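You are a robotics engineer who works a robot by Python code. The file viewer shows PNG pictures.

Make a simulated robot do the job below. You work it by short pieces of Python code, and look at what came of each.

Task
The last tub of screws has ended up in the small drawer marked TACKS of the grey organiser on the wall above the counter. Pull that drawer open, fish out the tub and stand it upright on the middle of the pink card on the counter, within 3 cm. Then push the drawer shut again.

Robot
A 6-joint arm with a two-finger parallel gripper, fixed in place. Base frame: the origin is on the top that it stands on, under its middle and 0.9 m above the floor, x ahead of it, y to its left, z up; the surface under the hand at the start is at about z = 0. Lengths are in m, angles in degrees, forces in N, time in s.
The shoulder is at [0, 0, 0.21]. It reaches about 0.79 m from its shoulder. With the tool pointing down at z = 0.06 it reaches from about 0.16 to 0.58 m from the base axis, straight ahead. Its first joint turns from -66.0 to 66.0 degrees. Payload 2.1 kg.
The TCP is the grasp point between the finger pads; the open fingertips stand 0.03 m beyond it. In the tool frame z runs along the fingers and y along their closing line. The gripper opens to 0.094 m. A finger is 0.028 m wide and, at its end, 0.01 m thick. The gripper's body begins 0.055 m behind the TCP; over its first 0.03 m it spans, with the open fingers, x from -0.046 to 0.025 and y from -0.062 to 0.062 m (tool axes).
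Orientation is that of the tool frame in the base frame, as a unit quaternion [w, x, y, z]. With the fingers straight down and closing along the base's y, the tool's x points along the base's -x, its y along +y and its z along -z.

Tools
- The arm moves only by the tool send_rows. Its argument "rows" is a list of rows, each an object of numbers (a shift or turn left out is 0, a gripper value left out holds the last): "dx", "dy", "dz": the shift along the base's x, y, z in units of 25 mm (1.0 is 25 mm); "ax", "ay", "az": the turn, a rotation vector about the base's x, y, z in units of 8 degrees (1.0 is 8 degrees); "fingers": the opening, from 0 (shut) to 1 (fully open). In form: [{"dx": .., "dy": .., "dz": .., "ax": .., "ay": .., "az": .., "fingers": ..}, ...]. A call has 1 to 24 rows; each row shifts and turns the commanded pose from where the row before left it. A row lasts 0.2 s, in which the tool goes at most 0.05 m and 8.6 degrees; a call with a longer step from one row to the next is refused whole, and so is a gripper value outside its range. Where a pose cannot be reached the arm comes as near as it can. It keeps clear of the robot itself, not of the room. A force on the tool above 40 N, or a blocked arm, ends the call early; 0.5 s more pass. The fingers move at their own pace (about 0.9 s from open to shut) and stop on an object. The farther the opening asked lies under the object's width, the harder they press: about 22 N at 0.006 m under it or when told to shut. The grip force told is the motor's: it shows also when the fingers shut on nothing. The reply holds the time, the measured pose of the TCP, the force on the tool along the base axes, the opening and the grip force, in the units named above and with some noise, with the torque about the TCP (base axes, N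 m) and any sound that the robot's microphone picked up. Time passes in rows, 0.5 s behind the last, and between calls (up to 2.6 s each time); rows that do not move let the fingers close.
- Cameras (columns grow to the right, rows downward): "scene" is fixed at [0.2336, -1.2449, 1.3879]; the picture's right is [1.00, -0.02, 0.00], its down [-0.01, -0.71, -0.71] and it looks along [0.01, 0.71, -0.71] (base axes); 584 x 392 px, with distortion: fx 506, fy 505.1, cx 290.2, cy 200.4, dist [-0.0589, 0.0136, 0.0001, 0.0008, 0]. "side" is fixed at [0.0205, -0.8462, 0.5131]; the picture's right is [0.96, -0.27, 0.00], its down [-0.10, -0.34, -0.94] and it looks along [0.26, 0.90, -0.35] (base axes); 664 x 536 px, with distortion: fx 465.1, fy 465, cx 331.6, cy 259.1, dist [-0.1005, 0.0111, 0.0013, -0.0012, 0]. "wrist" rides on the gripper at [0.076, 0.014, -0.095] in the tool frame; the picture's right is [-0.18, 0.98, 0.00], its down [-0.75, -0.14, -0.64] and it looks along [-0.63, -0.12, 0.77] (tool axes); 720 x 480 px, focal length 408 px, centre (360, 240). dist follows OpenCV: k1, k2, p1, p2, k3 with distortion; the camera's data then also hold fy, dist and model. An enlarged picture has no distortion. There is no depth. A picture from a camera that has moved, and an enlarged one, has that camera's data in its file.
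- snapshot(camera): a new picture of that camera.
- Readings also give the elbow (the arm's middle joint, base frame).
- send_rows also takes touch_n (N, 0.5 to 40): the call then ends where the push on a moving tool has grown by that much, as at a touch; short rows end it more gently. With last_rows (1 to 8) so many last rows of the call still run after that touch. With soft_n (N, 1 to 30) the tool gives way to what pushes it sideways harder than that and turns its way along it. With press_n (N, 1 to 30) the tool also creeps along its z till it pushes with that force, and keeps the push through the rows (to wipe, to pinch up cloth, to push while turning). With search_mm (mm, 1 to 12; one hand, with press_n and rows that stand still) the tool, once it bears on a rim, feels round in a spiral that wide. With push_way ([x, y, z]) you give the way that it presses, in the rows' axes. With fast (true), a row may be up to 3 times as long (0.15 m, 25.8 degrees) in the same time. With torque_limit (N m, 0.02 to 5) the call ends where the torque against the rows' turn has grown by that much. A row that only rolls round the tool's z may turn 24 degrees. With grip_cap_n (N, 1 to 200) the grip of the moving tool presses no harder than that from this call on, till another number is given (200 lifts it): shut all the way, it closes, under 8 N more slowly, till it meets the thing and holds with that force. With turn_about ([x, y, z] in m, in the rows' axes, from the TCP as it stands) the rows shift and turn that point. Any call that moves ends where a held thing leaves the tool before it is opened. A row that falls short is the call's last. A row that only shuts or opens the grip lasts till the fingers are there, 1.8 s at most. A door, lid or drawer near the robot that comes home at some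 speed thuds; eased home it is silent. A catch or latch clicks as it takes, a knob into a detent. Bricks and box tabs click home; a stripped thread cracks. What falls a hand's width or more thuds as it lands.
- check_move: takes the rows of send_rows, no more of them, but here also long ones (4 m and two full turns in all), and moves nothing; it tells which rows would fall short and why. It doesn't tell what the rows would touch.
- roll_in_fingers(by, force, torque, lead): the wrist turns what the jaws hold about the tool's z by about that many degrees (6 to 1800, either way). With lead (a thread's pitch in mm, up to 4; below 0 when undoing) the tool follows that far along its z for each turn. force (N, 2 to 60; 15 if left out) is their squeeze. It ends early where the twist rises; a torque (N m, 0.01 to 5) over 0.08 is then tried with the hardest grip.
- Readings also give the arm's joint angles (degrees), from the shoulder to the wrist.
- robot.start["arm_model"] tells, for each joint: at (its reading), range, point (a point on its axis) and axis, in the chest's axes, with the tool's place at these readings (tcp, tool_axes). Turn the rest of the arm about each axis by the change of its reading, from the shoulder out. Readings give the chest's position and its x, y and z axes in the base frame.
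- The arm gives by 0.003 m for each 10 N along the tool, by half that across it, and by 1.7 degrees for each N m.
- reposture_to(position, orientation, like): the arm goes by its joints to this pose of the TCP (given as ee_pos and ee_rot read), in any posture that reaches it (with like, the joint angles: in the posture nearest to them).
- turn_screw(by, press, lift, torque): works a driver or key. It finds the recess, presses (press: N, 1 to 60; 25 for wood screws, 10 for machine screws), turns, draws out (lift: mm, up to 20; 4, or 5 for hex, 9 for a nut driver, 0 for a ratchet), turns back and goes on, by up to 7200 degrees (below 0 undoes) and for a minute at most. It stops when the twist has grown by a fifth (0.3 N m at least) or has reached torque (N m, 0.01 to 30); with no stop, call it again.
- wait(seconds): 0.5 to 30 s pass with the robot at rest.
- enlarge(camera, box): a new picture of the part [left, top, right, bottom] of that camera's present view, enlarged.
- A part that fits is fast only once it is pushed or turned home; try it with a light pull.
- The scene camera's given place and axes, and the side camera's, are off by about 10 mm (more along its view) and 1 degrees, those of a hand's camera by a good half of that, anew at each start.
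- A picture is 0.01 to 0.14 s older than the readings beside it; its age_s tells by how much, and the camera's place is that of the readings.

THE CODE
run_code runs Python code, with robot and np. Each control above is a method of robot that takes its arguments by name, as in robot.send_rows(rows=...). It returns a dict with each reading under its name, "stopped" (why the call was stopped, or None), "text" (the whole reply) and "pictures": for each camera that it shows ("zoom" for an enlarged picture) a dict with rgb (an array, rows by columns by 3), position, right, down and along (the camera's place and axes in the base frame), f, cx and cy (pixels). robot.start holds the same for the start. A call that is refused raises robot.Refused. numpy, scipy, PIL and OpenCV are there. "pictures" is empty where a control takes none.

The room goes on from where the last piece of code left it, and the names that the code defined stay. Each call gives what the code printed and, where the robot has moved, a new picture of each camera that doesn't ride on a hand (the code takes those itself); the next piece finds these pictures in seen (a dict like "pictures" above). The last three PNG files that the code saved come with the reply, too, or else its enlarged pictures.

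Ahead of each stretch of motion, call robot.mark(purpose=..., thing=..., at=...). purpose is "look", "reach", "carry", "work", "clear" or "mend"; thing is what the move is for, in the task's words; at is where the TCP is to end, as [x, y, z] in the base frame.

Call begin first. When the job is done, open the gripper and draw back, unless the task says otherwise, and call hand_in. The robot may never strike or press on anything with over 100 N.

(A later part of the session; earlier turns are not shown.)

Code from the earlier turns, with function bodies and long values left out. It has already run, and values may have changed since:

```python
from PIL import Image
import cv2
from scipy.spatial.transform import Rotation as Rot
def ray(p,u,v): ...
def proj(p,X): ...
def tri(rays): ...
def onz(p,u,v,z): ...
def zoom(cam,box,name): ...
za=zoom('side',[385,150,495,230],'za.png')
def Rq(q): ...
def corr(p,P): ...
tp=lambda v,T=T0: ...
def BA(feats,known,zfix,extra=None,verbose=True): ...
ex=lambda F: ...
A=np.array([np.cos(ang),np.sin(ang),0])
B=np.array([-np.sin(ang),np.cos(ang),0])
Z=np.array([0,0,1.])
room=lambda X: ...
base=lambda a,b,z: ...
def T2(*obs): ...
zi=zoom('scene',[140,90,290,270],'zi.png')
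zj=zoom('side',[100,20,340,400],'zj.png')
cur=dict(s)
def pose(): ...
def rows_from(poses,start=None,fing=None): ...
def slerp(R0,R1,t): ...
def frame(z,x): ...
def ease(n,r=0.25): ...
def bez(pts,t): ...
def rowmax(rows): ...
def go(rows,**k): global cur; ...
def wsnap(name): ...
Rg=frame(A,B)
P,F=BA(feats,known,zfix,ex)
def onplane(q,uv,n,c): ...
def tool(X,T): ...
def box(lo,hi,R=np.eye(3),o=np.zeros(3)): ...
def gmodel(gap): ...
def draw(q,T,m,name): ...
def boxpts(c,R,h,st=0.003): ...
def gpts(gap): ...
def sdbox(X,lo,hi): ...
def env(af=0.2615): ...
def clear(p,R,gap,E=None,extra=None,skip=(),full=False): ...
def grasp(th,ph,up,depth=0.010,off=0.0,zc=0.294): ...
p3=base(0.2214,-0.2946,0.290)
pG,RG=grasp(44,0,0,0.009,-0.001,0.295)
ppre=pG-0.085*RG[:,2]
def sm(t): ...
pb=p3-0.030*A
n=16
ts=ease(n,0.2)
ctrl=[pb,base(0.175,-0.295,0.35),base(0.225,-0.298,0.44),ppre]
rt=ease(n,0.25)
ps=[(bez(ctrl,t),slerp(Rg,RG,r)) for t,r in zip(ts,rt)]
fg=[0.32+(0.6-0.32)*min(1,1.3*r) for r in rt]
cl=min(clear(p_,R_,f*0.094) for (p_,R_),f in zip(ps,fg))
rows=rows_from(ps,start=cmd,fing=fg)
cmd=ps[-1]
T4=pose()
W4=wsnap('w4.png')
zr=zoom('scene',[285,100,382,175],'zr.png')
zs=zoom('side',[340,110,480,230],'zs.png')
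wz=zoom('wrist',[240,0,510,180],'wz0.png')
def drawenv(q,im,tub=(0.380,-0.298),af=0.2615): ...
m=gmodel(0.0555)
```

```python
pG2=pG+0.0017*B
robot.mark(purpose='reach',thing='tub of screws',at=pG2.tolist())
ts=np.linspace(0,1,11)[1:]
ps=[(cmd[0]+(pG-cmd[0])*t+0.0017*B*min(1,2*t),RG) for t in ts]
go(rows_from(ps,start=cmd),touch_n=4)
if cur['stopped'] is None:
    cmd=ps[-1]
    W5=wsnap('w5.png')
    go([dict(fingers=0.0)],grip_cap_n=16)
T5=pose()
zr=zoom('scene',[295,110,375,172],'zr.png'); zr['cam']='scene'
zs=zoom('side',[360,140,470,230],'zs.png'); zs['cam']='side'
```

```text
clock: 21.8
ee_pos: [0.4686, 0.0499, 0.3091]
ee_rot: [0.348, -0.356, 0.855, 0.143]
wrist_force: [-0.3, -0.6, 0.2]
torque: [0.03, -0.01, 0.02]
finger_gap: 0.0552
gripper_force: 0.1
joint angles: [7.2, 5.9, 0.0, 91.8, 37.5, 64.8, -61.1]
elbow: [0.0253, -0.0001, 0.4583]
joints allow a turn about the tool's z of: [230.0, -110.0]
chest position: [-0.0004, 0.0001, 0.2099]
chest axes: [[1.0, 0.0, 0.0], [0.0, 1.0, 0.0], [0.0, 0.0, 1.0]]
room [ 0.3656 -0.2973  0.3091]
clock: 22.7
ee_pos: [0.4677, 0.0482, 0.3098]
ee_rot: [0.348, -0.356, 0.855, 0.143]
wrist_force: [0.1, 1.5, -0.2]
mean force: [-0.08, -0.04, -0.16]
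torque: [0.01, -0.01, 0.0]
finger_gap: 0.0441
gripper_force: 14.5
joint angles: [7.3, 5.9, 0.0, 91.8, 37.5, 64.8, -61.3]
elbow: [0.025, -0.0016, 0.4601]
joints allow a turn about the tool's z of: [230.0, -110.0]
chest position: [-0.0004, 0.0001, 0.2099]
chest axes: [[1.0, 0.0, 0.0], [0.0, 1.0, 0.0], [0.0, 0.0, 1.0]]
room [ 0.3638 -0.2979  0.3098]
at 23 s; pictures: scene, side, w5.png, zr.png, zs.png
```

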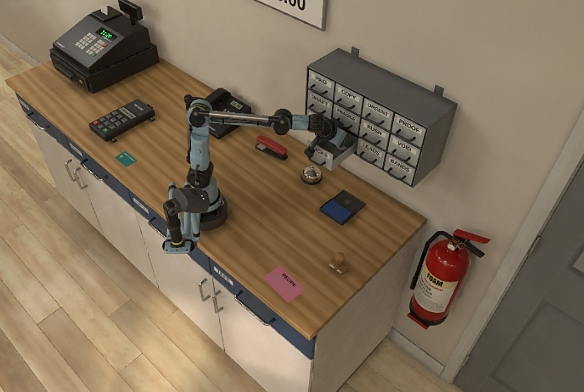

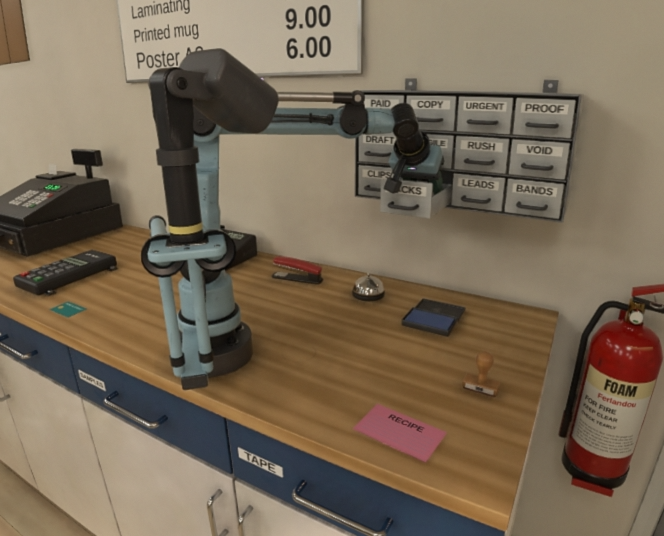

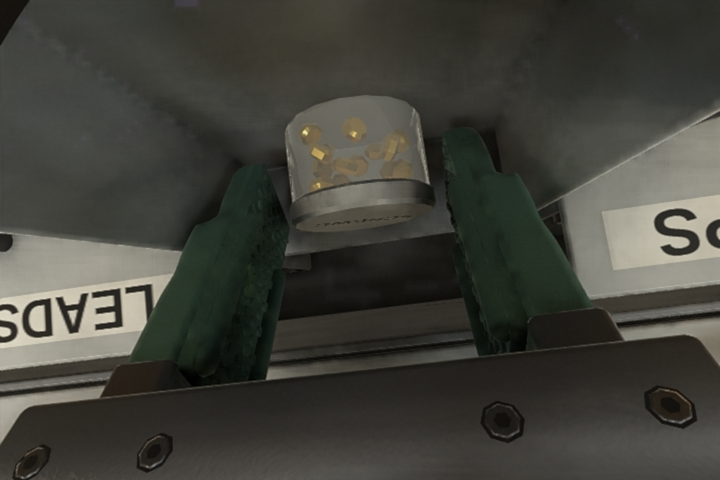

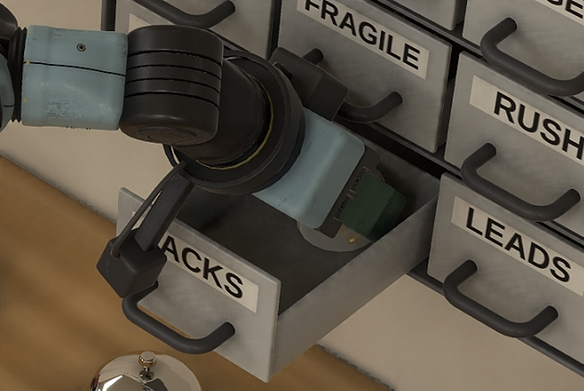

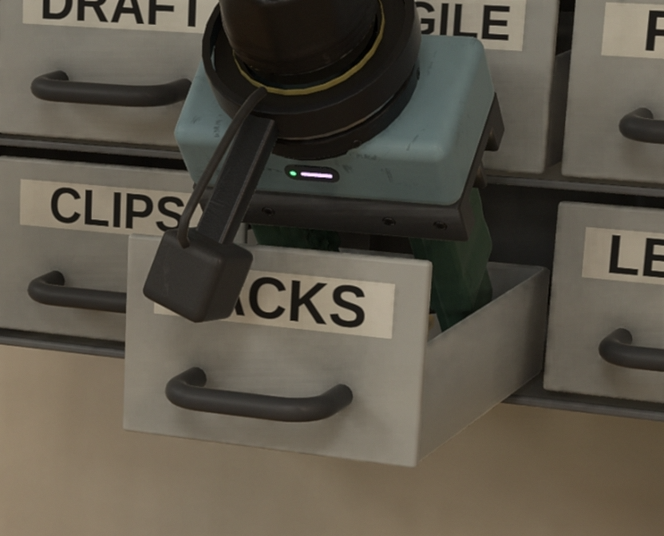

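```python
W6=wsnap('w6.png')
card=np.mean([F['c%d'%i] for i in(1,2,3,4)],0); card[2]=0.0005; print(card)
tub_b=base(0.380,-0.2975,0.272)
pm=base(0.3647,-0.2976,0.3094)
tb_tool=RG.T@(tub_b-pm)
tubpts=np.array([RG.T@(tub_b+np.array([r*np.cos(t),r*np.sin(t),z])-pm) for t in np.linspace(0,6.283,36) for r,z in[(0.023,0),(0.023,0.01),(0.023,0.02),(0.023,0.03),(0.012,0),(0.012,0.03)]])
Rz=lambda d: Rot.from_euler('z',d,degrees=True).as_matrix()
def ik3(p,R):
    w=p-0.196*R[:,2]; r=np.hypot(w[0],w[1])-0.1; dz=w[2]-0.21; h=np.degrees(np.arccos(np.hypot(r,dz)/0.5)); d=np.degrees(np.arctan2(r,dz))
    return np.round([-np.degrees(np.arctan2(w[1],w[0])),d-h,d+h],1)
pout=cmd[0]-0.13*RG[:,2]
for hd in(-15,-18,-20,-23,-80,-90):
    Rp=Rz(hd-45.2)@RG; pP=card-Rp@tb_tool
    ps=[(pout,RG),(base(0.15,-0.33,0.36),slerp(RG,Rp,0.4)),(pP+0.1*Z,Rp),(pP,Rp),(pP-0.004*Z,Rp)]
    print(hd,pP,ik3(pP,Rp),robot.check_move(rows=rows_from(ps,start=cmd))['text'])
print(T2((zi,(200,205)),(zj,(252,292))),T2((zi,(247,330)),(zj,(315,505))))
```

```text
[ 0.2744 -0.3093  0.0005]
-15 [ 0.2596 -0.3054  0.0379] [ 64.6  32.6 165.1] would fall short: row 3, 4, 5 (row 3: joint 1 at its end (1 is at the shoulder); short by 0.01 m and 1.0 degrees; no clear posture reaches the last pose from here; it does with the tool turned by [-5.0, 12.0, -7.0] degrees about the base axes)
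-18 [ 0.2598 -0.3046  0.0379] [ 63.6  32.2 166.1] every row is in reach
-20 [ 0.26   -0.3041  0.0379] [ 62.9  31.9 166.7] every row is in reach
-23 [ 0.2603 -0.3034  0.0379] [ 61.7  31.5 167.6] would fall short: row 5 (row 5: joint 3 at its end (1 is at the shoulder); short by 0.005 m and 0.0 degrees; no clear posture reaches the last pose from here; it does with the tool turned by [-3.0, 13.0, -7.0] degrees about the base axes)
-80 [ 0.2716 -0.2942  0.0379] [ 32.8  32.3 165.8] every row is in reach
-90 [ 0.2743 -0.294   0.0379] [ 29.9  34.1 162.2] every row is in reach
(array([-0.0542, -0.1754,  0.3302]), array([-0.1626, -0.0851,  0.3302]), array([0.0006, 0.0006])) (array([-0.0194, -0.186 ,  0.0702]), array([-0.1456, -0.1173,  0.0702]), array([0.0023, 0.0023]))
at 23 s; pictures: scene, side, w6.png
```

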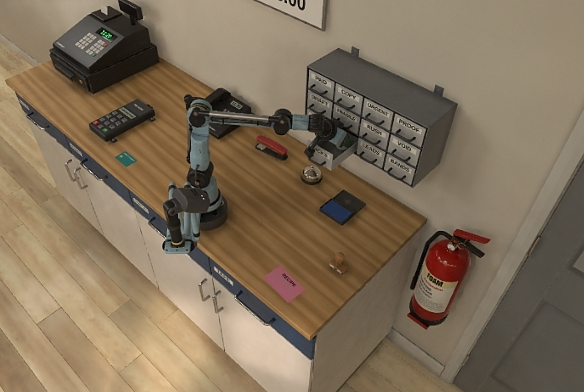

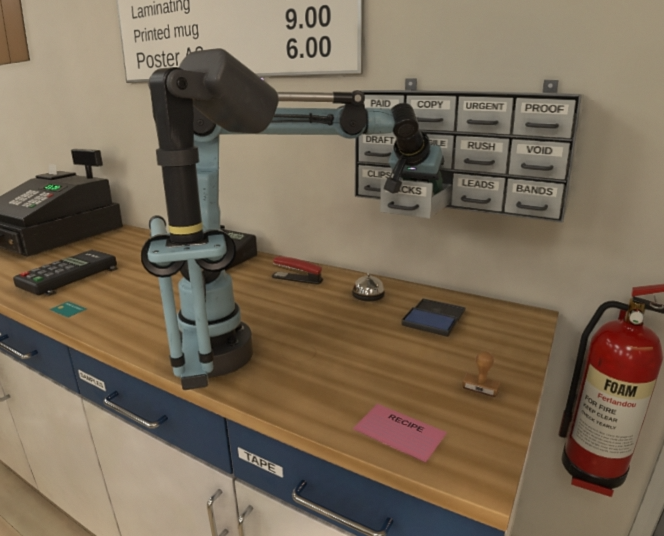

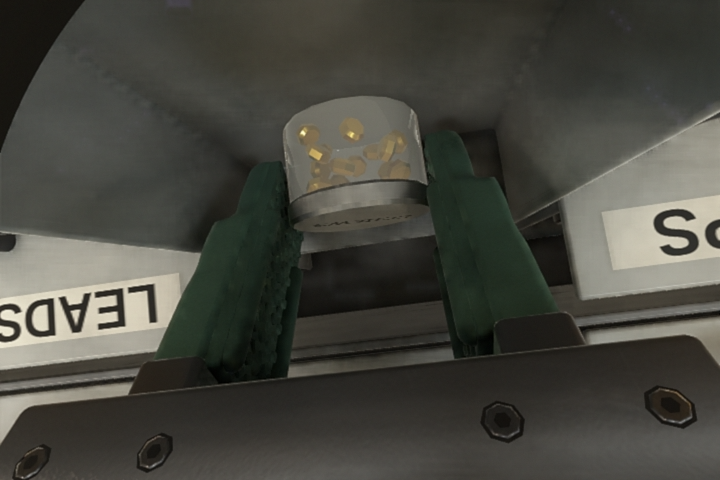

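```python
Rp=Rz(-19-45.2)@RG; pP=card-Rp@tb_tool+np.array([0.002,0,0])
pout=cmd[0]-0.108*A+0.100*Z
ctrl=[cmd[0],cmd[0]-0.020*A+0.024*Z,cmd[0]-0.06*A+0.052*Z,pout]
ps=[(bez(ctrl,t),RG) for t in ease(11,0.3)]
cl=[clear(p_,R_,0.045,extra=tubpts,skip=('floor',)) for p_,R_ in ps]; print(cl)
assert min(cl)[0]>0.003 and min(cl[2:])[0]>0.007
robot.mark(purpose='carry',thing='tub of screws',at=pP.tolist())
go(rows_from(ps,start=cmd)); cmd=ps[-1]
W7=wsnap('w7.png')
zs=zoom('side',[330,110,470,230],'zs.png'); zs['cam']='side'
```

```text
[(0.0057, 'back', 'tub'), (0.0104, 'wr', 'fin-1'), (0.0109, 'wr', 'fin-1'), (0.0139, 'org', 'tub'), (0.0161, 'wr', 'tip-1'), (0.0155, 'h11', 'tub'), (0.0184, 'h11', 'tub'), (0.0134, 'front', 'tub'), (0.0215, 'front', 'tub'), (0.0311, 'front', 'tub'), (0.036, 'front', 'tub')]
clock: 25.3
ee_pos: [0.3921, -0.0264, 0.4094]
ee_rot: [0.348, -0.356, 0.855, 0.143]
wrist_force: [-0.2, -0.1, -0.5]
torque: [-0.01, 0.01, 0.01]
finger_gap: 0.0441
gripper_force: 14.7
joint angles: [22.6, -2.7, 0.0, 68.9, 41.9, 74.7, -73.8]
elbow: [-0.0089, 0.0057, 0.4609]
joints allow a turn about the tool's z of: [240.0, -90.0]
chest position: [-0.0004, 0.0001, 0.2099]
chest axes: [[1.0, 0.0, 0.0], [0.0, 1.0, 0.0], [0.0, 0.0, 1.0]]
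room [ 0.2576 -0.2968  0.4094]
at 25 s; pictures: scene, side, w7.png, zs.png
```

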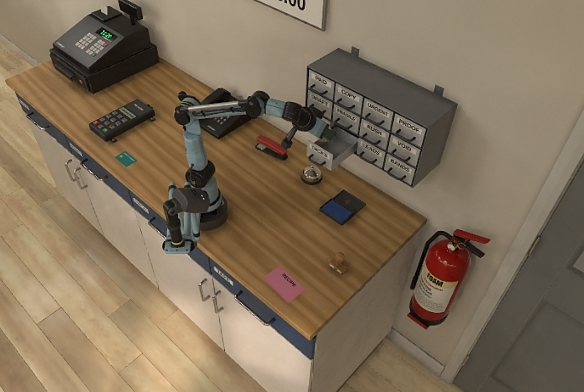

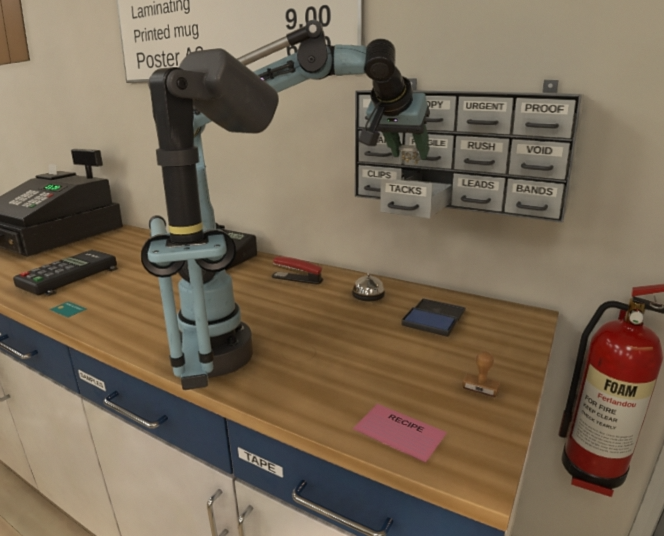

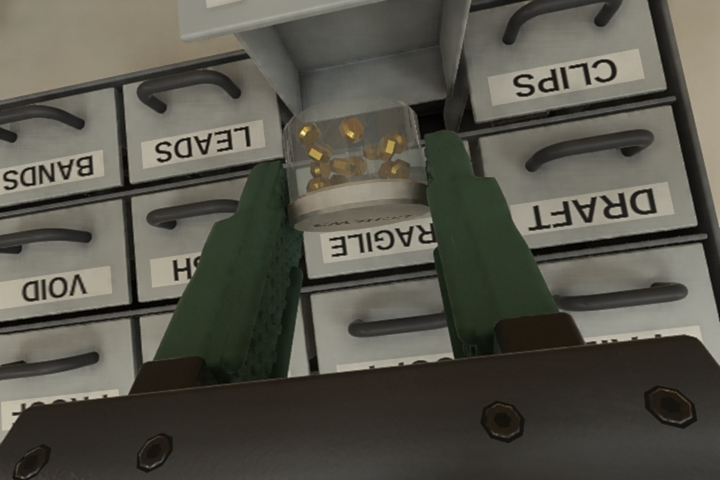

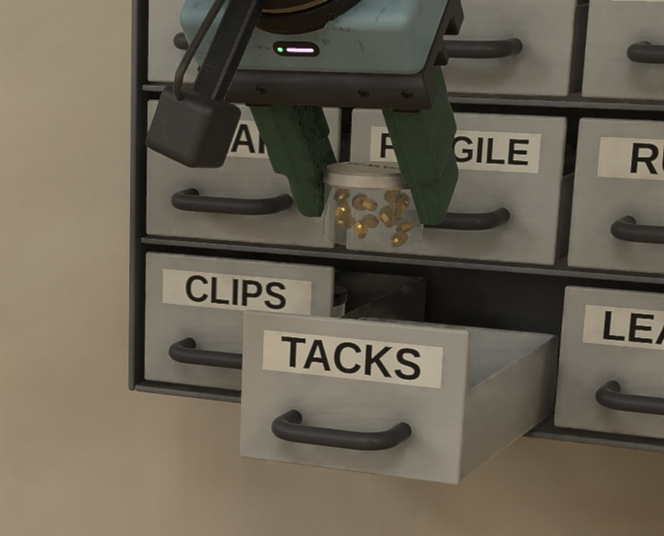

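```python
pA=pP+0.018*Z
ctrl=[cmd[0],base(0.13,-0.36,0.43),pP+np.array([0.015,0.01,0.20]),pA]
n=20; ts=ease(n,0.3)
ps=[(bez(ctrl,t),slerp(RG,Rp,min(1,t*1.2))) for t in ts]
cl=[clear(p_,R_,0.045,extra=tubpts) for p_,R_ in ps]; print(min(cl))
print([ik3(*q).tolist() for q in ps])
rows=rows_from(ps,start=cmd); ck=robot.check_move(rows=rows)['text']; print(rowmax(rows),ck)
assert min(cl)[0]>0.025 and 'every row' in ck
go(rows); cmd=ps[-1]; T8=pose()
W8=wsnap('w8.png')
zt=zoom('side',[310,340,480,477],'zt.png'); zt['cam']='side'
zu=zoom('scene',[235,240,340,315],'zu.png'); zu['cam']='scene'
```

```text
(0.0368, 'front', 'tub')
[[23.6, -3.4, 68.5], [25.2, -4.0, 68.3], [27.6, -5.0, 68.3], [30.6, -6.3, 68.8], [34.3, -7.9, 70.3], [38.3, -9.6, 72.8], [42.0, -11.2, 76.1], [45.6, -12.5, 80.3], [48.8, -13.3, 85.1], [51.7, -13.7, 90.8], [54.1, -13.3, 97.1], [56.2, -12.1, 104.3], [57.7, -9.7, 112.3], [58.8, -6.0, 121.2], [59.4, -0.6, 131.2], [60.7, 6.9, 140.9], [61.7, 14.0, 148.8], [62.4, 19.9, 154.8], [62.7, 24.1, 158.9], [62.9, 26.6, 161.2]]
(np.float64(0.03605820976942944), np.float64(4.917446808510642)) every row is in reach
clock: 29.6
ee_pos: [0.264, -0.3035, 0.0561]
ee_rot: [0.371, 0.153, 0.914, -0.064]
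wrist_force: [0.2, -0.3, 0.3]
torque: [-0.02, 0.01, -0.02]
finger_gap: 0.0441
gripper_force: 14.3
joint angles: [62.5, 26.4, 0.0, 161.3, 33.7, 59.6, -52.9]
elbow: [0.0485, -0.1002, 0.4352]
joints allow a turn about the tool's z of: [220.0, -120.0]
chest position: [-0.0004, 0.0001, 0.2099]
chest axes: [[1.0, 0.0, 0.0], [0.0, 1.0, 0.0], [0.0, 0.0, 1.0]]
room [-0.0293 -0.4012  0.0561]
at 30 s; pictures: scene, side, w8.png, zt.png, zu.png
```

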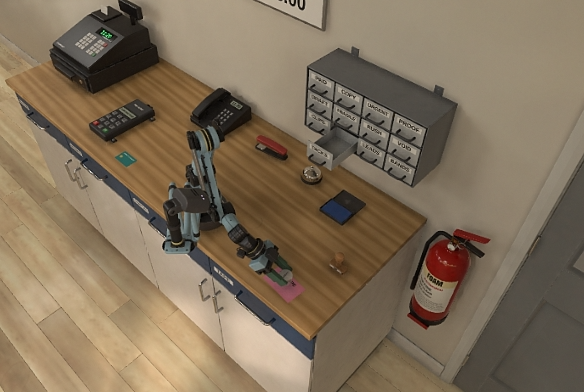

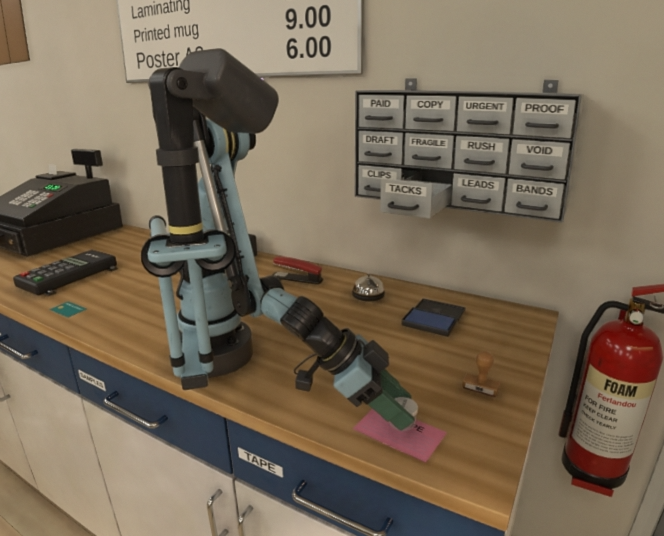

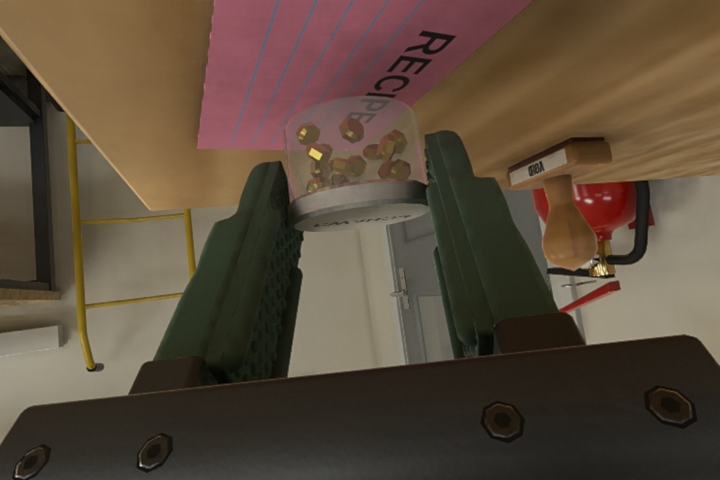

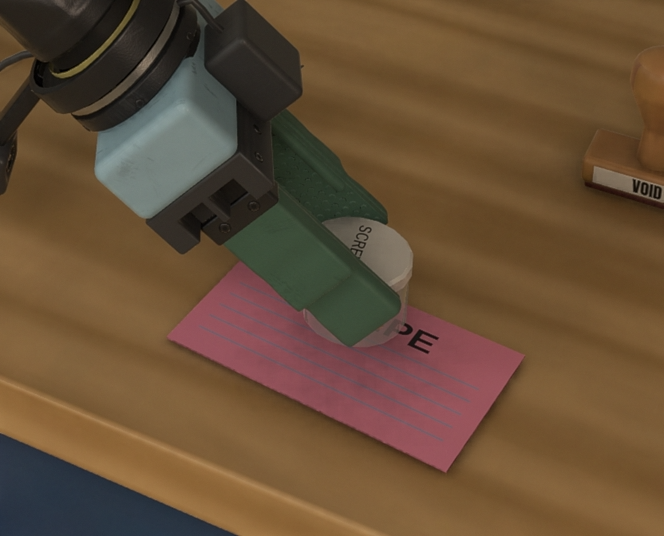

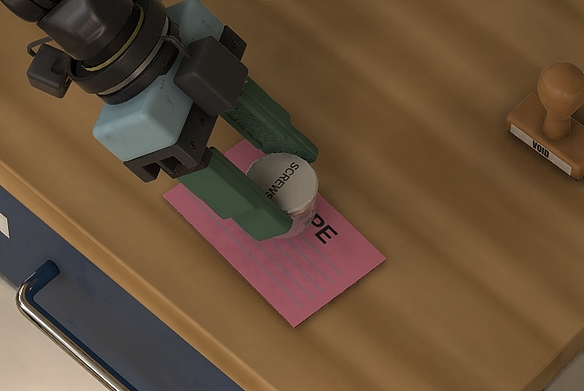

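```python
X,_,e=T2((zt,(358,253)),(zu,(282,181))); print('lid',X,e,'offset',X[:2]-card[:2])
print('c3 by wrist',base(*onplane(W8,(197,148),Z,0.0005)),F['c3'])
assert np.linalg.norm(X[:2]-card[:2])<0.01
ps=[(cmd[0]-d*Z,Rp) for d in(0.005,0.010,0.013,0.015,0.017,0.019,0.021,0.023)]
go(rows_from(ps,start=cmd),touch_n=2.5); print(cur['stopped'])
W9=wsnap('w9.png')
zt=zoom('side',[345,375,455,465],'zt.png'); zt['cam']='side'
```

```text
lid [ 0.2789 -0.3068  0.0456] [0.0003 0.0003] offset [0.0045 0.0025]
c3 by wrist [ 0.2862 -0.3869  0.0005] [ 0.2848 -0.3814 -0.0001]
clock: 31.2
ee_pos: [0.2633, -0.305, 0.0419]
ee_rot: [0.37, 0.154, 0.914, -0.063]
wrist_force: [-1.2, -0.4, 0.3]
torque: [-0.01, -0.01, 0.01]
finger_gap: 0.044
gripper_force: 14.6
joint angles: [62.6, 31.1, 0.0, 165.3, 33.7, 59.6, -52.9]
elbow: [0.059, -0.1122, 0.4224]
joints allow a turn about the tool's z of: [220.0, -120.0]
chest position: [-0.0004, 0.0001, 0.2099]
chest axes: [[1.0, 0.0, 0.0], [0.0, 1.0, 0.0], [0.0, 0.0, 1.0]]
stopped in row 6: the force on the tool changed by as much as was asked; the commanded pose now lies on the row's line, as far along as the tool got
room [-0.0309 -0.4017  0.0419]
stopped in row 6: the force on the tool changed by as much as was asked; the commanded pose now lies on the row's line, as far along as the tool got
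at 31 s; pictures: scene, side, w9.png, zt.png
```

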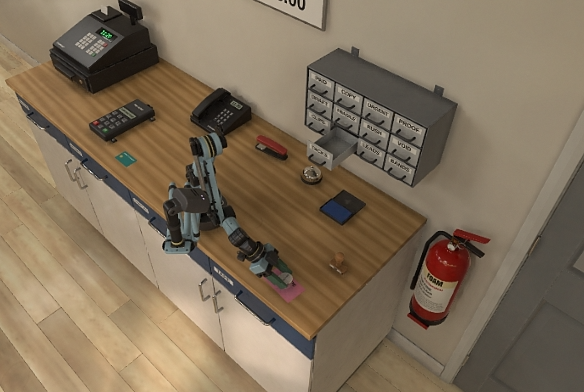

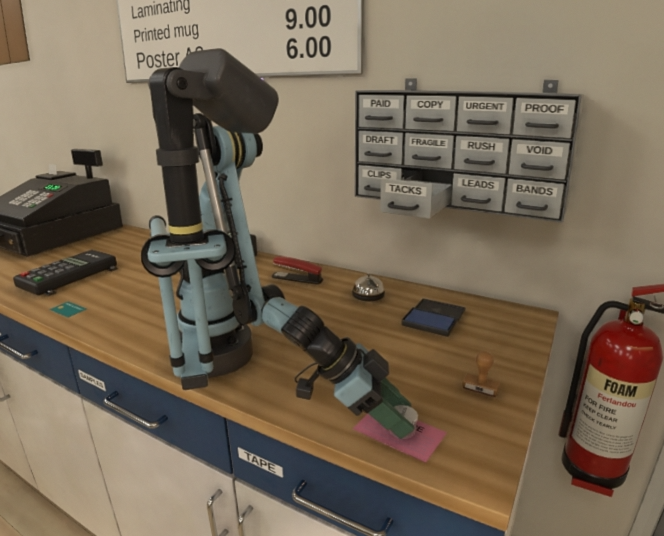

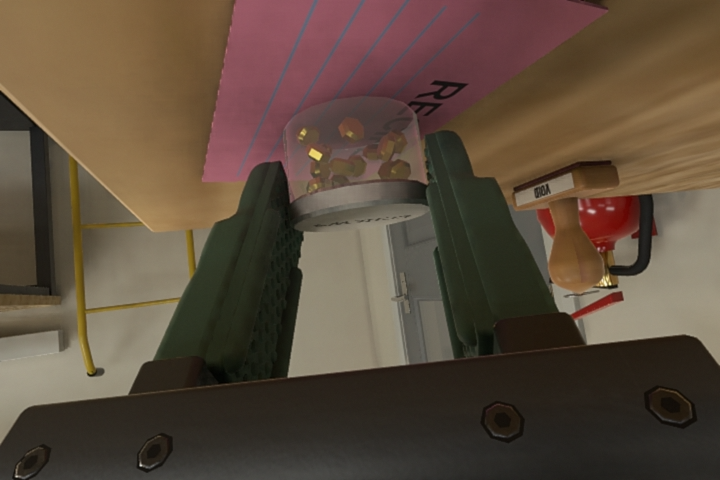

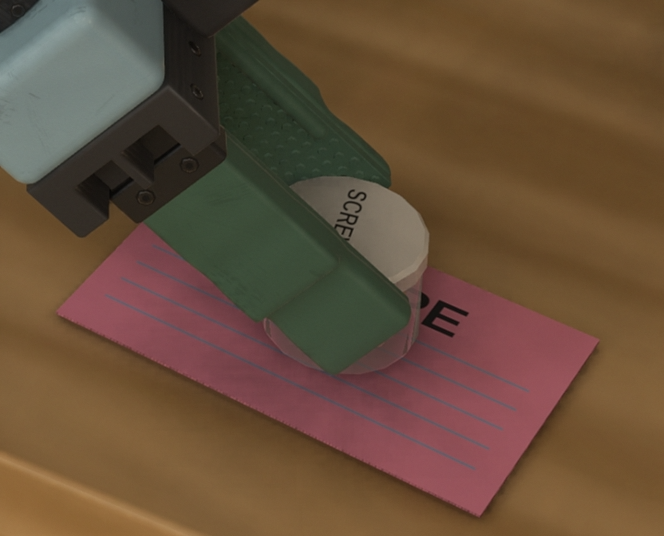

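```python
cmd=(np.array([pP[0],pP[1],0.0418]),Rp)
pu=cmd[0]+0.05*Z
robot.mark(purpose='clear',thing='tub of screws',at=pu.tolist())
ps=[(cmd[0]+(pu-cmd[0])*t,Rp) for t in(0.12,0.35,0.65,1)]
go([dict(fingers=0.68)]+rows_from(ps,start=cmd)); cmd=ps[-1]
zt=zoom('side',[345,375,455,465],'zt.png'); zt['cam']='side'
th=np.radians(75); RS=frame(np.sin(th)*A-np.cos(th)*Z,-Z)
pS=base(0.186,-0.2945,0.2985)
ctrl=[cmd[0],cmd[0]+np.array([0.015,0.01,0.14]),base(0.09,-0.297,0.2985),pS]
n=16; ts=ease(n,0.3)
ps=[(bez(ctrl,t),slerp(Rp,RS,t)) for t in ts]; fg=[max(0,0.68*(1-1.3*t)) for t in ts]
print(min(clear(p_,R_,f*0.094) for (p_,R_),f in zip(ps,fg)))
print([ik3(*q).tolist() for q in ps])
rows=rows_from(ps,start=cmd,fing=fg); print(rowmax(rows),robot.check_move(rows=rows_from(ps+[(base(0.335,-0.2955,0.2985),RS)],start=cmd))['text'])
print(clear(base(0.328,-0.2955,0.2985),RS,0.0,E=env(0.386),full=True))
```

```text
clock: 33.2
ee_pos: [0.2634, -0.3034, 0.0886]
ee_rot: [0.37, 0.154, 0.914, -0.063]
wrist_force: [0.3, -0.4, -0.1]
torque: [-0.01, -0.02, 0.02]
finger_gap: 0.0641
gripper_force: 0.1
joint angles: [62.6, 16.4, 0.0, 151.1, 33.6, 59.7, -52.9]
elbow: [0.0335, -0.0605, 0.4505]
joints allow a turn about the tool's z of: [220.0, -120.0]
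chest position: [-0.0004, 0.0001, 0.2099]
chest axes: [[1.0, 0.0, 0.0], [0.0, 1.0, 0.0], [0.0, 0.0, 1.0]]
room [-0.0297 -0.4007  0.0886]
(0.0168, 'h', 'tip-1')
[[63.4, 14.3, 148.2], [64.2, 11.4, 144.2], [65.2, 7.8, 139.1], [66.1, 3.7, 133.2], [66.7, -0.3, 127.6], [66.8, -3.7, 122.9], [66.3, -6.7, 119.1], [65.2, -9.2, 116.1], [63.5, -11.3, 113.8], [61.2, -12.8, 112.4], [58.2, -13.4, 111.8], [54.6, -13.0, 112.0], [51.2, -11.6, 113.0], [48.4, -9.8, 114.2], [46.5, -8.1, 115.2], [45.4, -7.0, 115.8]]
(np.float64(0.029762041000043524), np.float64(5.630210982900162)) would fall short: row 3, 4, 5, 6, 7, 8, 9 (row 3: joint 1 at its end (1 is at the shoulder); short by 0.021 m and 4.0 degrees; another posture of the arm reaches the last pose)
[(-0.0001, 'h', 'tip-1'), (0.0254, 'front', 'tip1'), (0.0334, 'floor', 'tip1'), (0.0425, 'org', 'tip1')]
at 33 s; pictures: scene, side, zt.png
```

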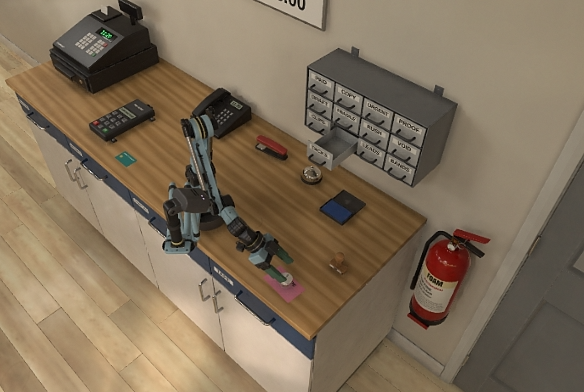

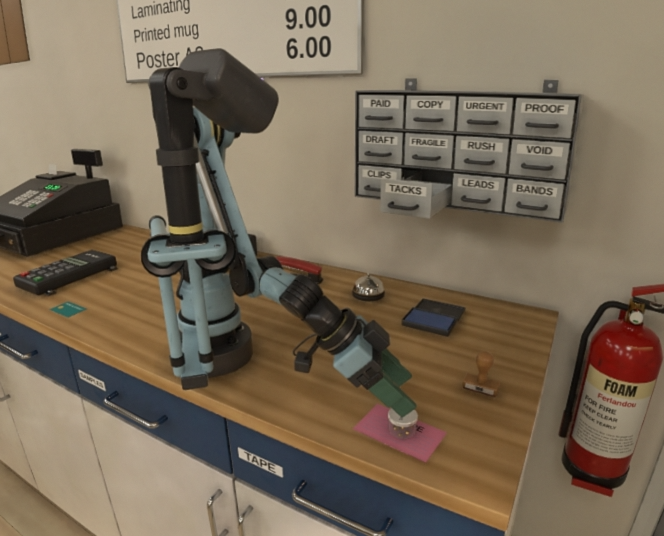

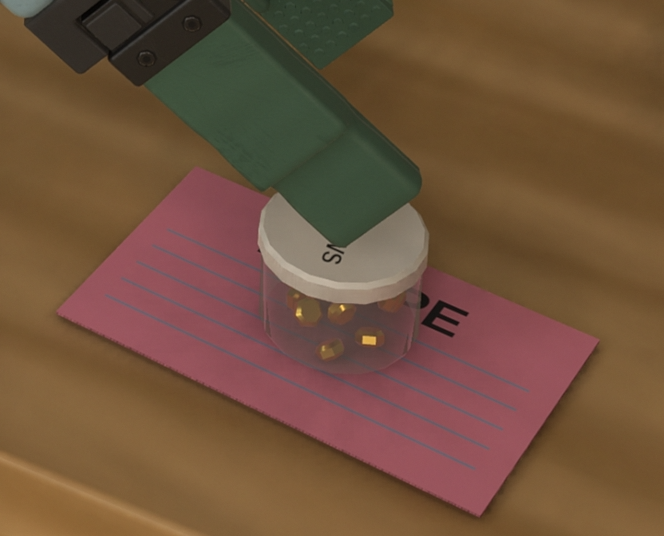

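```python
ctrl=[cmd[0],cmd[0]+np.array([0.04,0.04,0.13]),base(0.11,-0.297,0.2985),pS]
n=17; ts=ease(n,0.3)
ps=[(bez(ctrl,t),slerp(Rp,RS,t**1.3)) for t in ts]; fg=[max(0,0.68*(1-1.3*t)) for t in ts]
cl=min(clear(p_,R_,f*0.094) for (p_,R_),f in zip(ps,fg)); print(cl)
print([ik3(*q).tolist() for q in ps])
rows=rows_from(ps,start=cmd,fing=fg); ck=robot.check_move(rows=rows_from(ps+[(base(0.335,-0.2955,0.2985),RS)],start=cmd))['text']; print(rowmax(rows),ck)
assert 'every row' in ck and cl[0]>0.012
robot.mark(purpose='reach',thing='handle of the drawer marked TACKS',at=pS.tolist())
go(rows); cmd=ps[-1]
W10=wsnap('w10.png')
zo=zoom('scene',[275,120,372,190],'zo.png'); zo['cam']='scene'
zn=zoom('side',[330,150,470,260],'zn.png'); zn['cam']='side'
```

```text
(0.0168, 'h', 'tip-1')
[[62.5, 14.0, 148.4], [62.0, 10.7, 144.9], [61.5, 6.4, 140.1], [61.1, 1.4, 134.3], [60.6, -3.8, 128.2], [60.3, -8.2, 122.8], [59.8, -11.8, 118.3], [59.2, -14.7, 114.7], [58.4, -16.7, 112.0], [57.2, -17.9, 110.2], [55.6, -18.2, 109.3], [53.7, -17.5, 109.5], [51.4, -15.6, 110.6], [49.2, -13.1, 112.2], [47.4, -10.5, 113.8], [46.2, -8.3, 115.1], [45.4, -7.0, 115.8]]
(np.float64(0.02941494239854239), np.float64(6.43201998540304)) every row is in reach
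clock: 37.0
ee_pos: [0.3399, -0.0761, 0.2985]
ee_rot: [0.562, -0.303, 0.734, 0.234]
wrist_force: [0.1, 0.8, -1.2]
torque: [0.0, 0.02, -0.01]
finger_gap: 0.0
gripper_force: 2.7
joint angles: [45.5, -6.8, 0.0, 115.8, 75.0, 90.6, -89.9]
elbow: [-0.0216, 0.0196, 0.4588]
joints allow a turn about the tool's z of: [260.0, -80.0]
chest position: [-0.0004, 0.0001, 0.2099]
chest axes: [[1.0, 0.0, 0.0], [0.0, 1.0, 0.0], [0.0, 0.0, 1.0]]
room [ 0.1855 -0.2948  0.2985]
at 37 s; pictures: scene, side, w10.png, zo.png, zn.png
```

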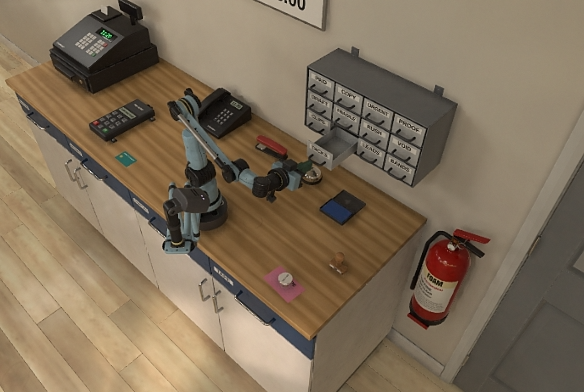

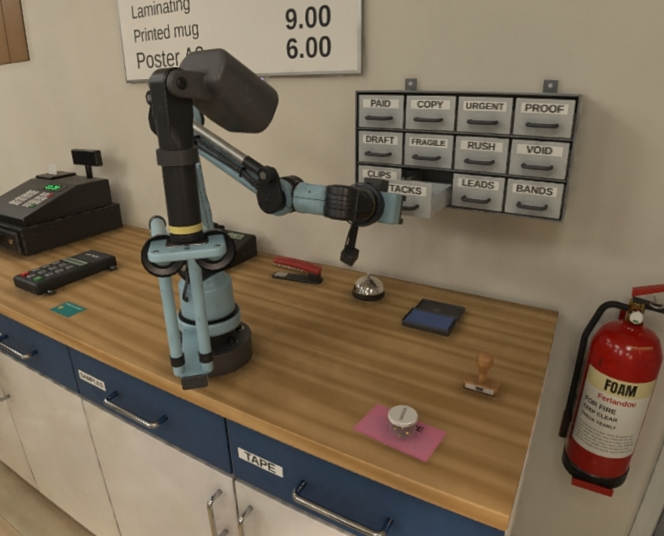

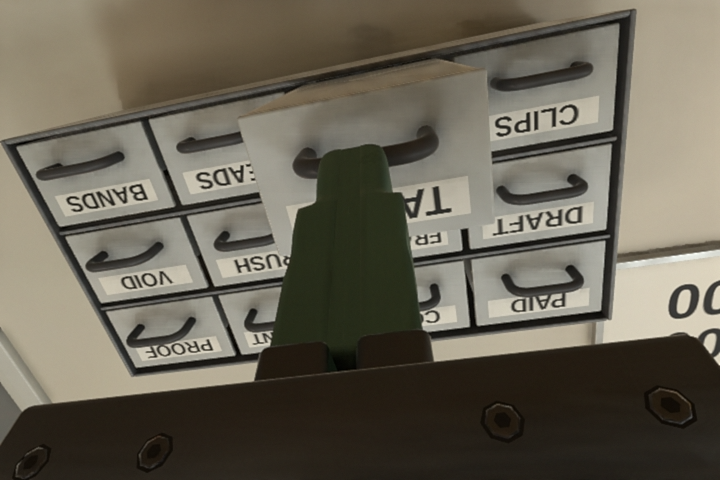

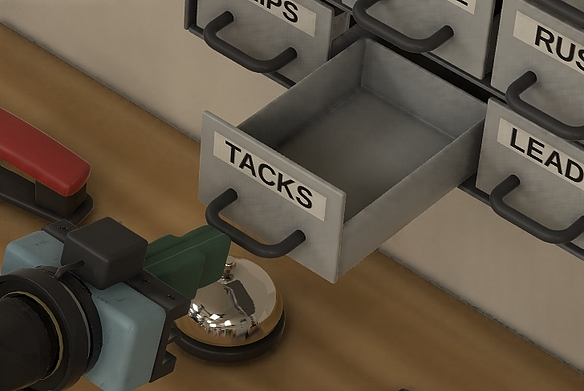

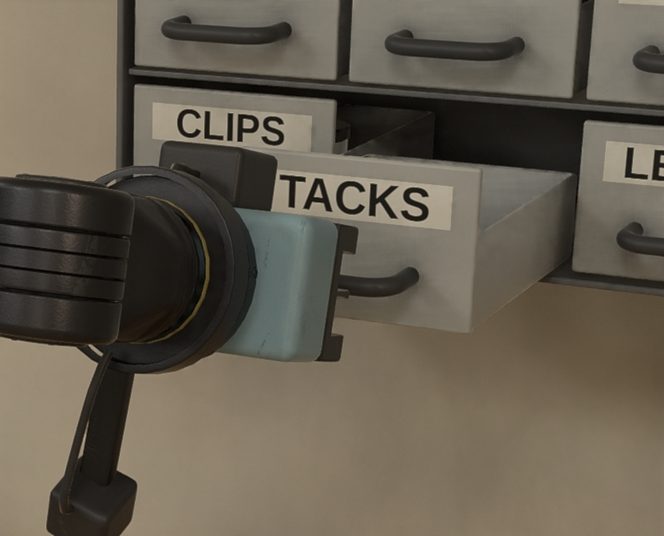

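```python
pH=base(0.328,-0.2957,0.2985)
robot.mark(purpose='work',thing='drawer marked TACKS',at=pH.tolist())
aa=[0.191,0.197,0.203,0.209,0.217,0.228,0.241,0.254,0.267,0.280,0.292,0.302,0.309,0.314]
pa=lambda a: base(a,-0.2945-0.0012*(a-0.186)/0.142,0.2985)
ps=[(pa(a),RS) for a in aa]
go(rows_from(ps,start=cmd)); cmd=ps[-1]
assert cur['stopped'] is None and np.linalg.norm(cur['wrist_force'])<10
ps=[(pa(a),RS) for a in np.arange(0.317,0.3385,0.003)]
go(rows_from(ps,start=cmd),touch_n=6)
W11=wsnap('w11.png')
za2=zoom('side',[385,150,495,230],'za2.png')
zb2=zoom('scene',[315,105,412,175],'zb2.png')
```

```text
clock: 40.2
ee_pos: [0.4325, 0.0138, 0.297]
ee_rot: [0.561, -0.302, 0.734, 0.234]
wrist_force: [-1.5, 0.2, -0.6]
torque: [0.0, 0.01, 0.0]
finger_gap: 0.0
gripper_force: 2.3
joint angles: [21.9, -0.4, 0.0, 116.4, 73.7, 67.8, -83.5]
elbow: [0.0006, 0.0004, 0.4611]
joints allow a turn about the tool's z of: [250.0, -80.0]
chest position: [-0.0004, 0.0001, 0.2099]
chest axes: [[1.0, 0.0, 0.0], [0.0, 1.0, 0.0], [0.0, 0.0, 1.0]]
room [ 0.3145 -0.2972  0.297 ]
clock: 42.1
ee_pos: [0.4418, 0.0233, 0.2977]
ee_rot: [0.561, -0.302, 0.734, 0.234]
wrist_force: [-0.6, -1.0, -0.9]
torque: [0.0, 0.02, -0.01]
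finger_gap: 0.0
gripper_force: 2.3
joint angles: [19.7, 0.7, 0.0, 116.3, 73.4, 65.7, -82.7]
elbow: [0.0004, -0.0033, 0.4603]
joints allow a turn about the tool's z of: [250.0, -90.0]
chest position: [-0.0004, 0.0001, 0.2099]
chest axes: [[1.0, 0.0, 0.0], [0.0, 1.0, 0.0], [0.0, 0.0, 1.0]]
heard: thud
stopped in row 7: the force on the tool changed by as much as was asked; the commanded pose now lies on the row's line, as far along as the tool got
room [ 0.3278 -0.2971  0.2977]
at 42 s; pictures: scene, side, w11.png, za2.png, zb2.png
```

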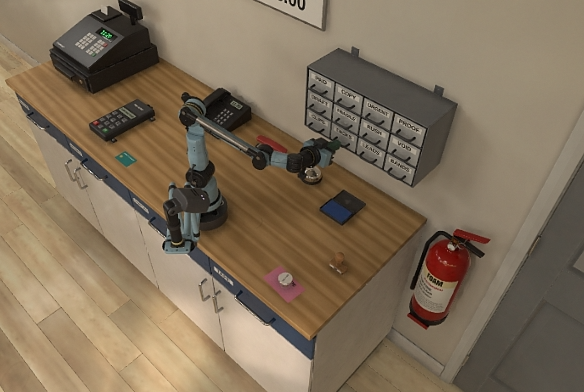

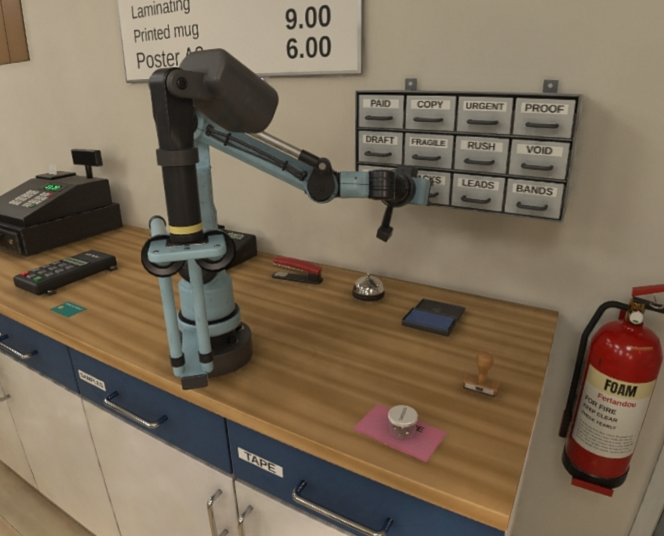

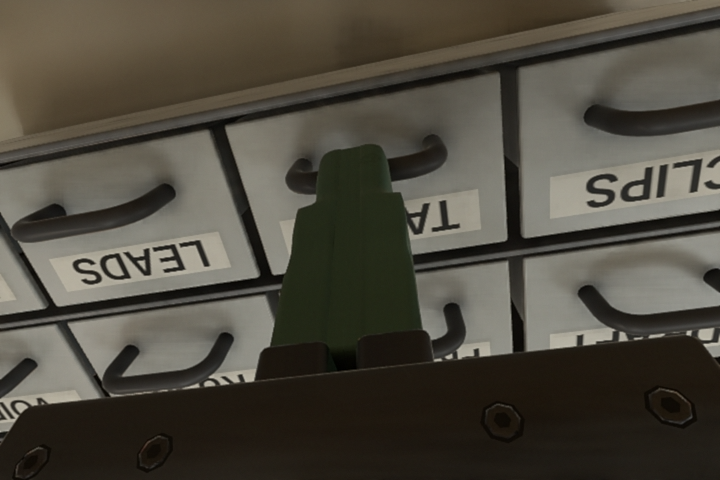

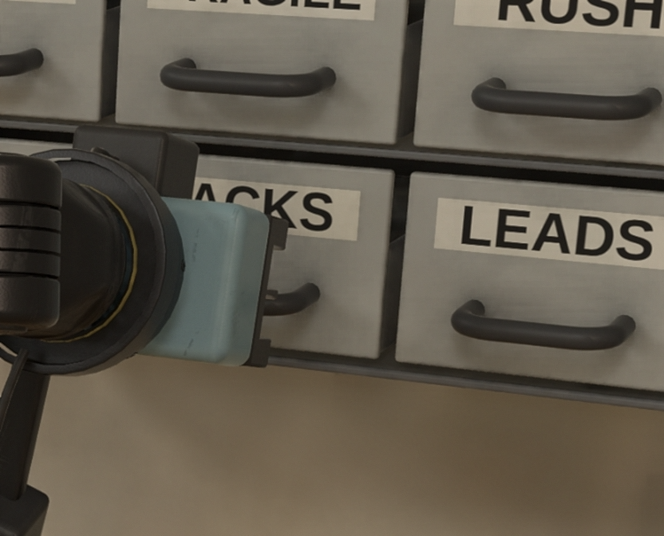

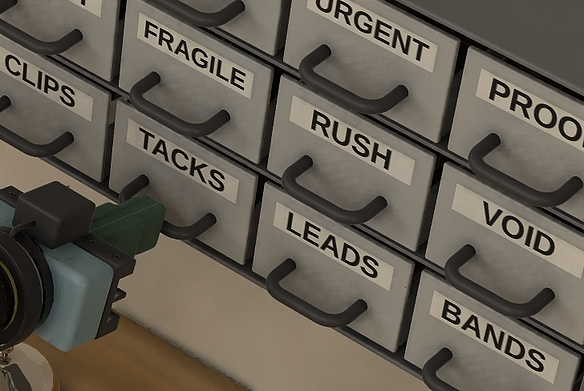

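```python
cmd=(pa(0.3278),RS); pE=base(0.215,-0.2957,0.325)
robot.mark(purpose='clear',thing='drawer marked TACKS',at=pE.tolist())
ts=ease(8,0.3); ps=[(cmd[0]+(pE-cmd[0])*t,RS) for t in ts]
go(rows_from(ps,start=cmd,fing=[0,0,0.3,0.6,0.85,1,1,1]))
za3=zoom('side',[385,150,495,230],'za3.png')
zt=zoom('side',[345,375,455,465],'zt.png'); zt['cam']='side'
zu=zoom('scene',[235,240,340,315],'zu.png'); zu['cam']='scene'
g=lambda q:cv2.cvtColor(q['rgb'],cv2.COLOR_RGB2GRAY).astype(np.float32)[165:330,125:375]
print('drawer front shift px',cv2.phaseCorrelate(g(za),g(za3)))
```

```text
clock: 44.0
ee_pos: [0.3629, -0.0582, 0.324]
ee_rot: [0.561, -0.306, 0.732, 0.236]
wrist_force: [0.9, -0.2, -0.2]
torque: [0.01, 0.02, 0.0]
finger_gap: 0.0936
gripper_force: 0.1
joint angles: [39.9, -8.7, 0.0, 109.0, 74.9, 85.4, -88.6]
elbow: [-0.0272, 0.0243, 0.4567]
joints allow a turn about the tool's z of: [260.0, -80.0]
chest position: [-0.0004, 0.0001, 0.2099]
chest axes: [[1.0, 0.0, 0.0], [0.0, 1.0, 0.0], [0.0, 0.0, 1.0]]
room [ 0.2144 -0.2985  0.324 ]
drawer front shift px ((-0.03388173761231883, 0.008024053884994942), 0.8334315070258247)
at 44 s; pictures: scene, side, za3.png, zt.png, zu.png
```

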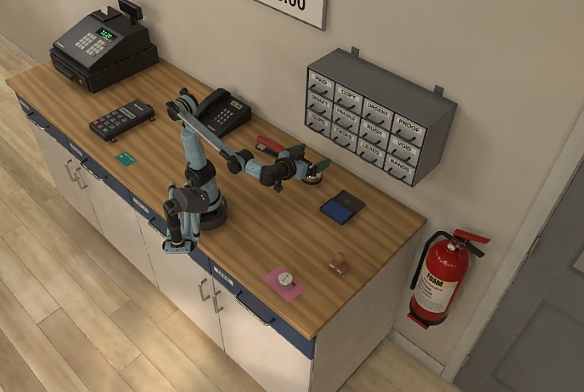

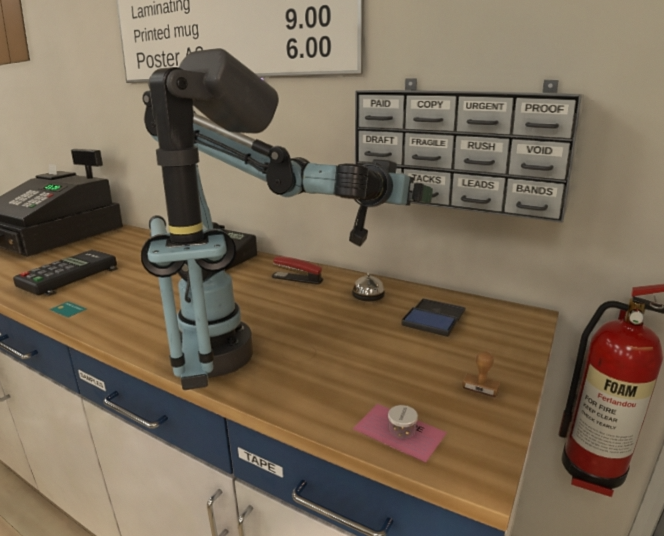

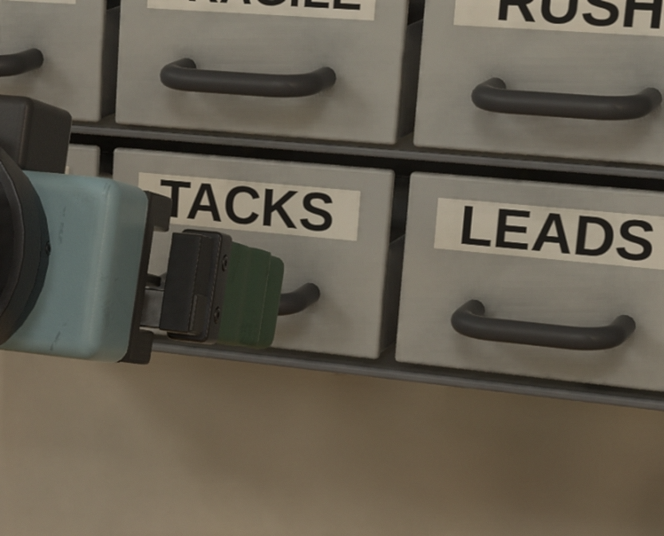

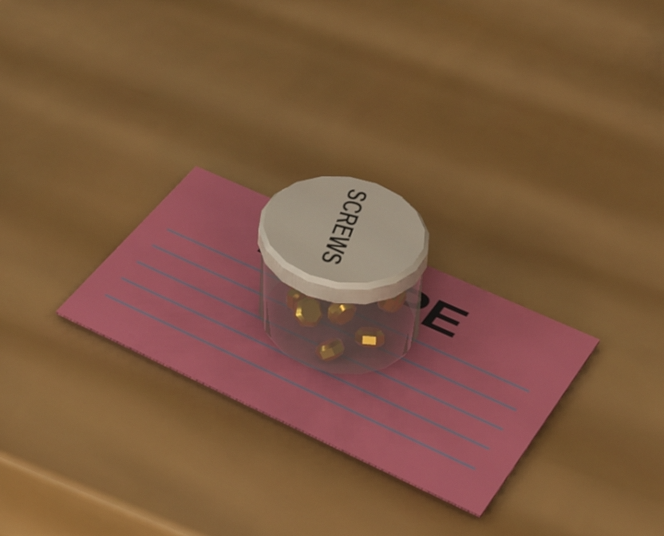

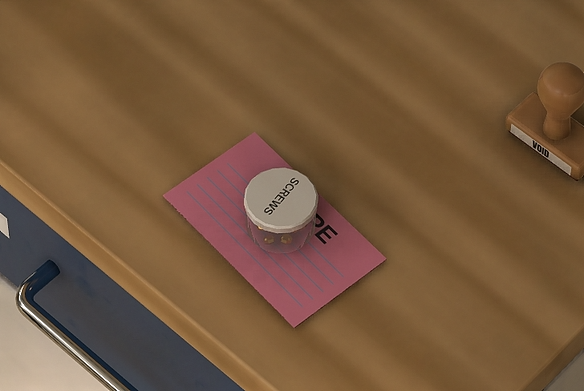

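```python
X,_,e=T2((zt,(343,228)),(zu,(282,196)))
cc=np.mean([T2((zt,a),(zu,b))[0] for a,b in[((196,166),(254,132)),((600,341),(386,258)),((481,518),(294,327)),((56,315),(163,195))]],0)
print(X,cc,np.linalg.norm((X-cc)[:2]),'card moved',np.linalg.norm((cc-card)[:2]))
```

```text
[ 0.2787 -0.3074  0.0311] [ 0.2738 -0.3097  0.0011] 0.005479358142208073 card moved 0.0007666841615700972
at 44 s; pictures: none, as the robot has not moved
```

Request:
hand_in()

```text
Handed in.
```

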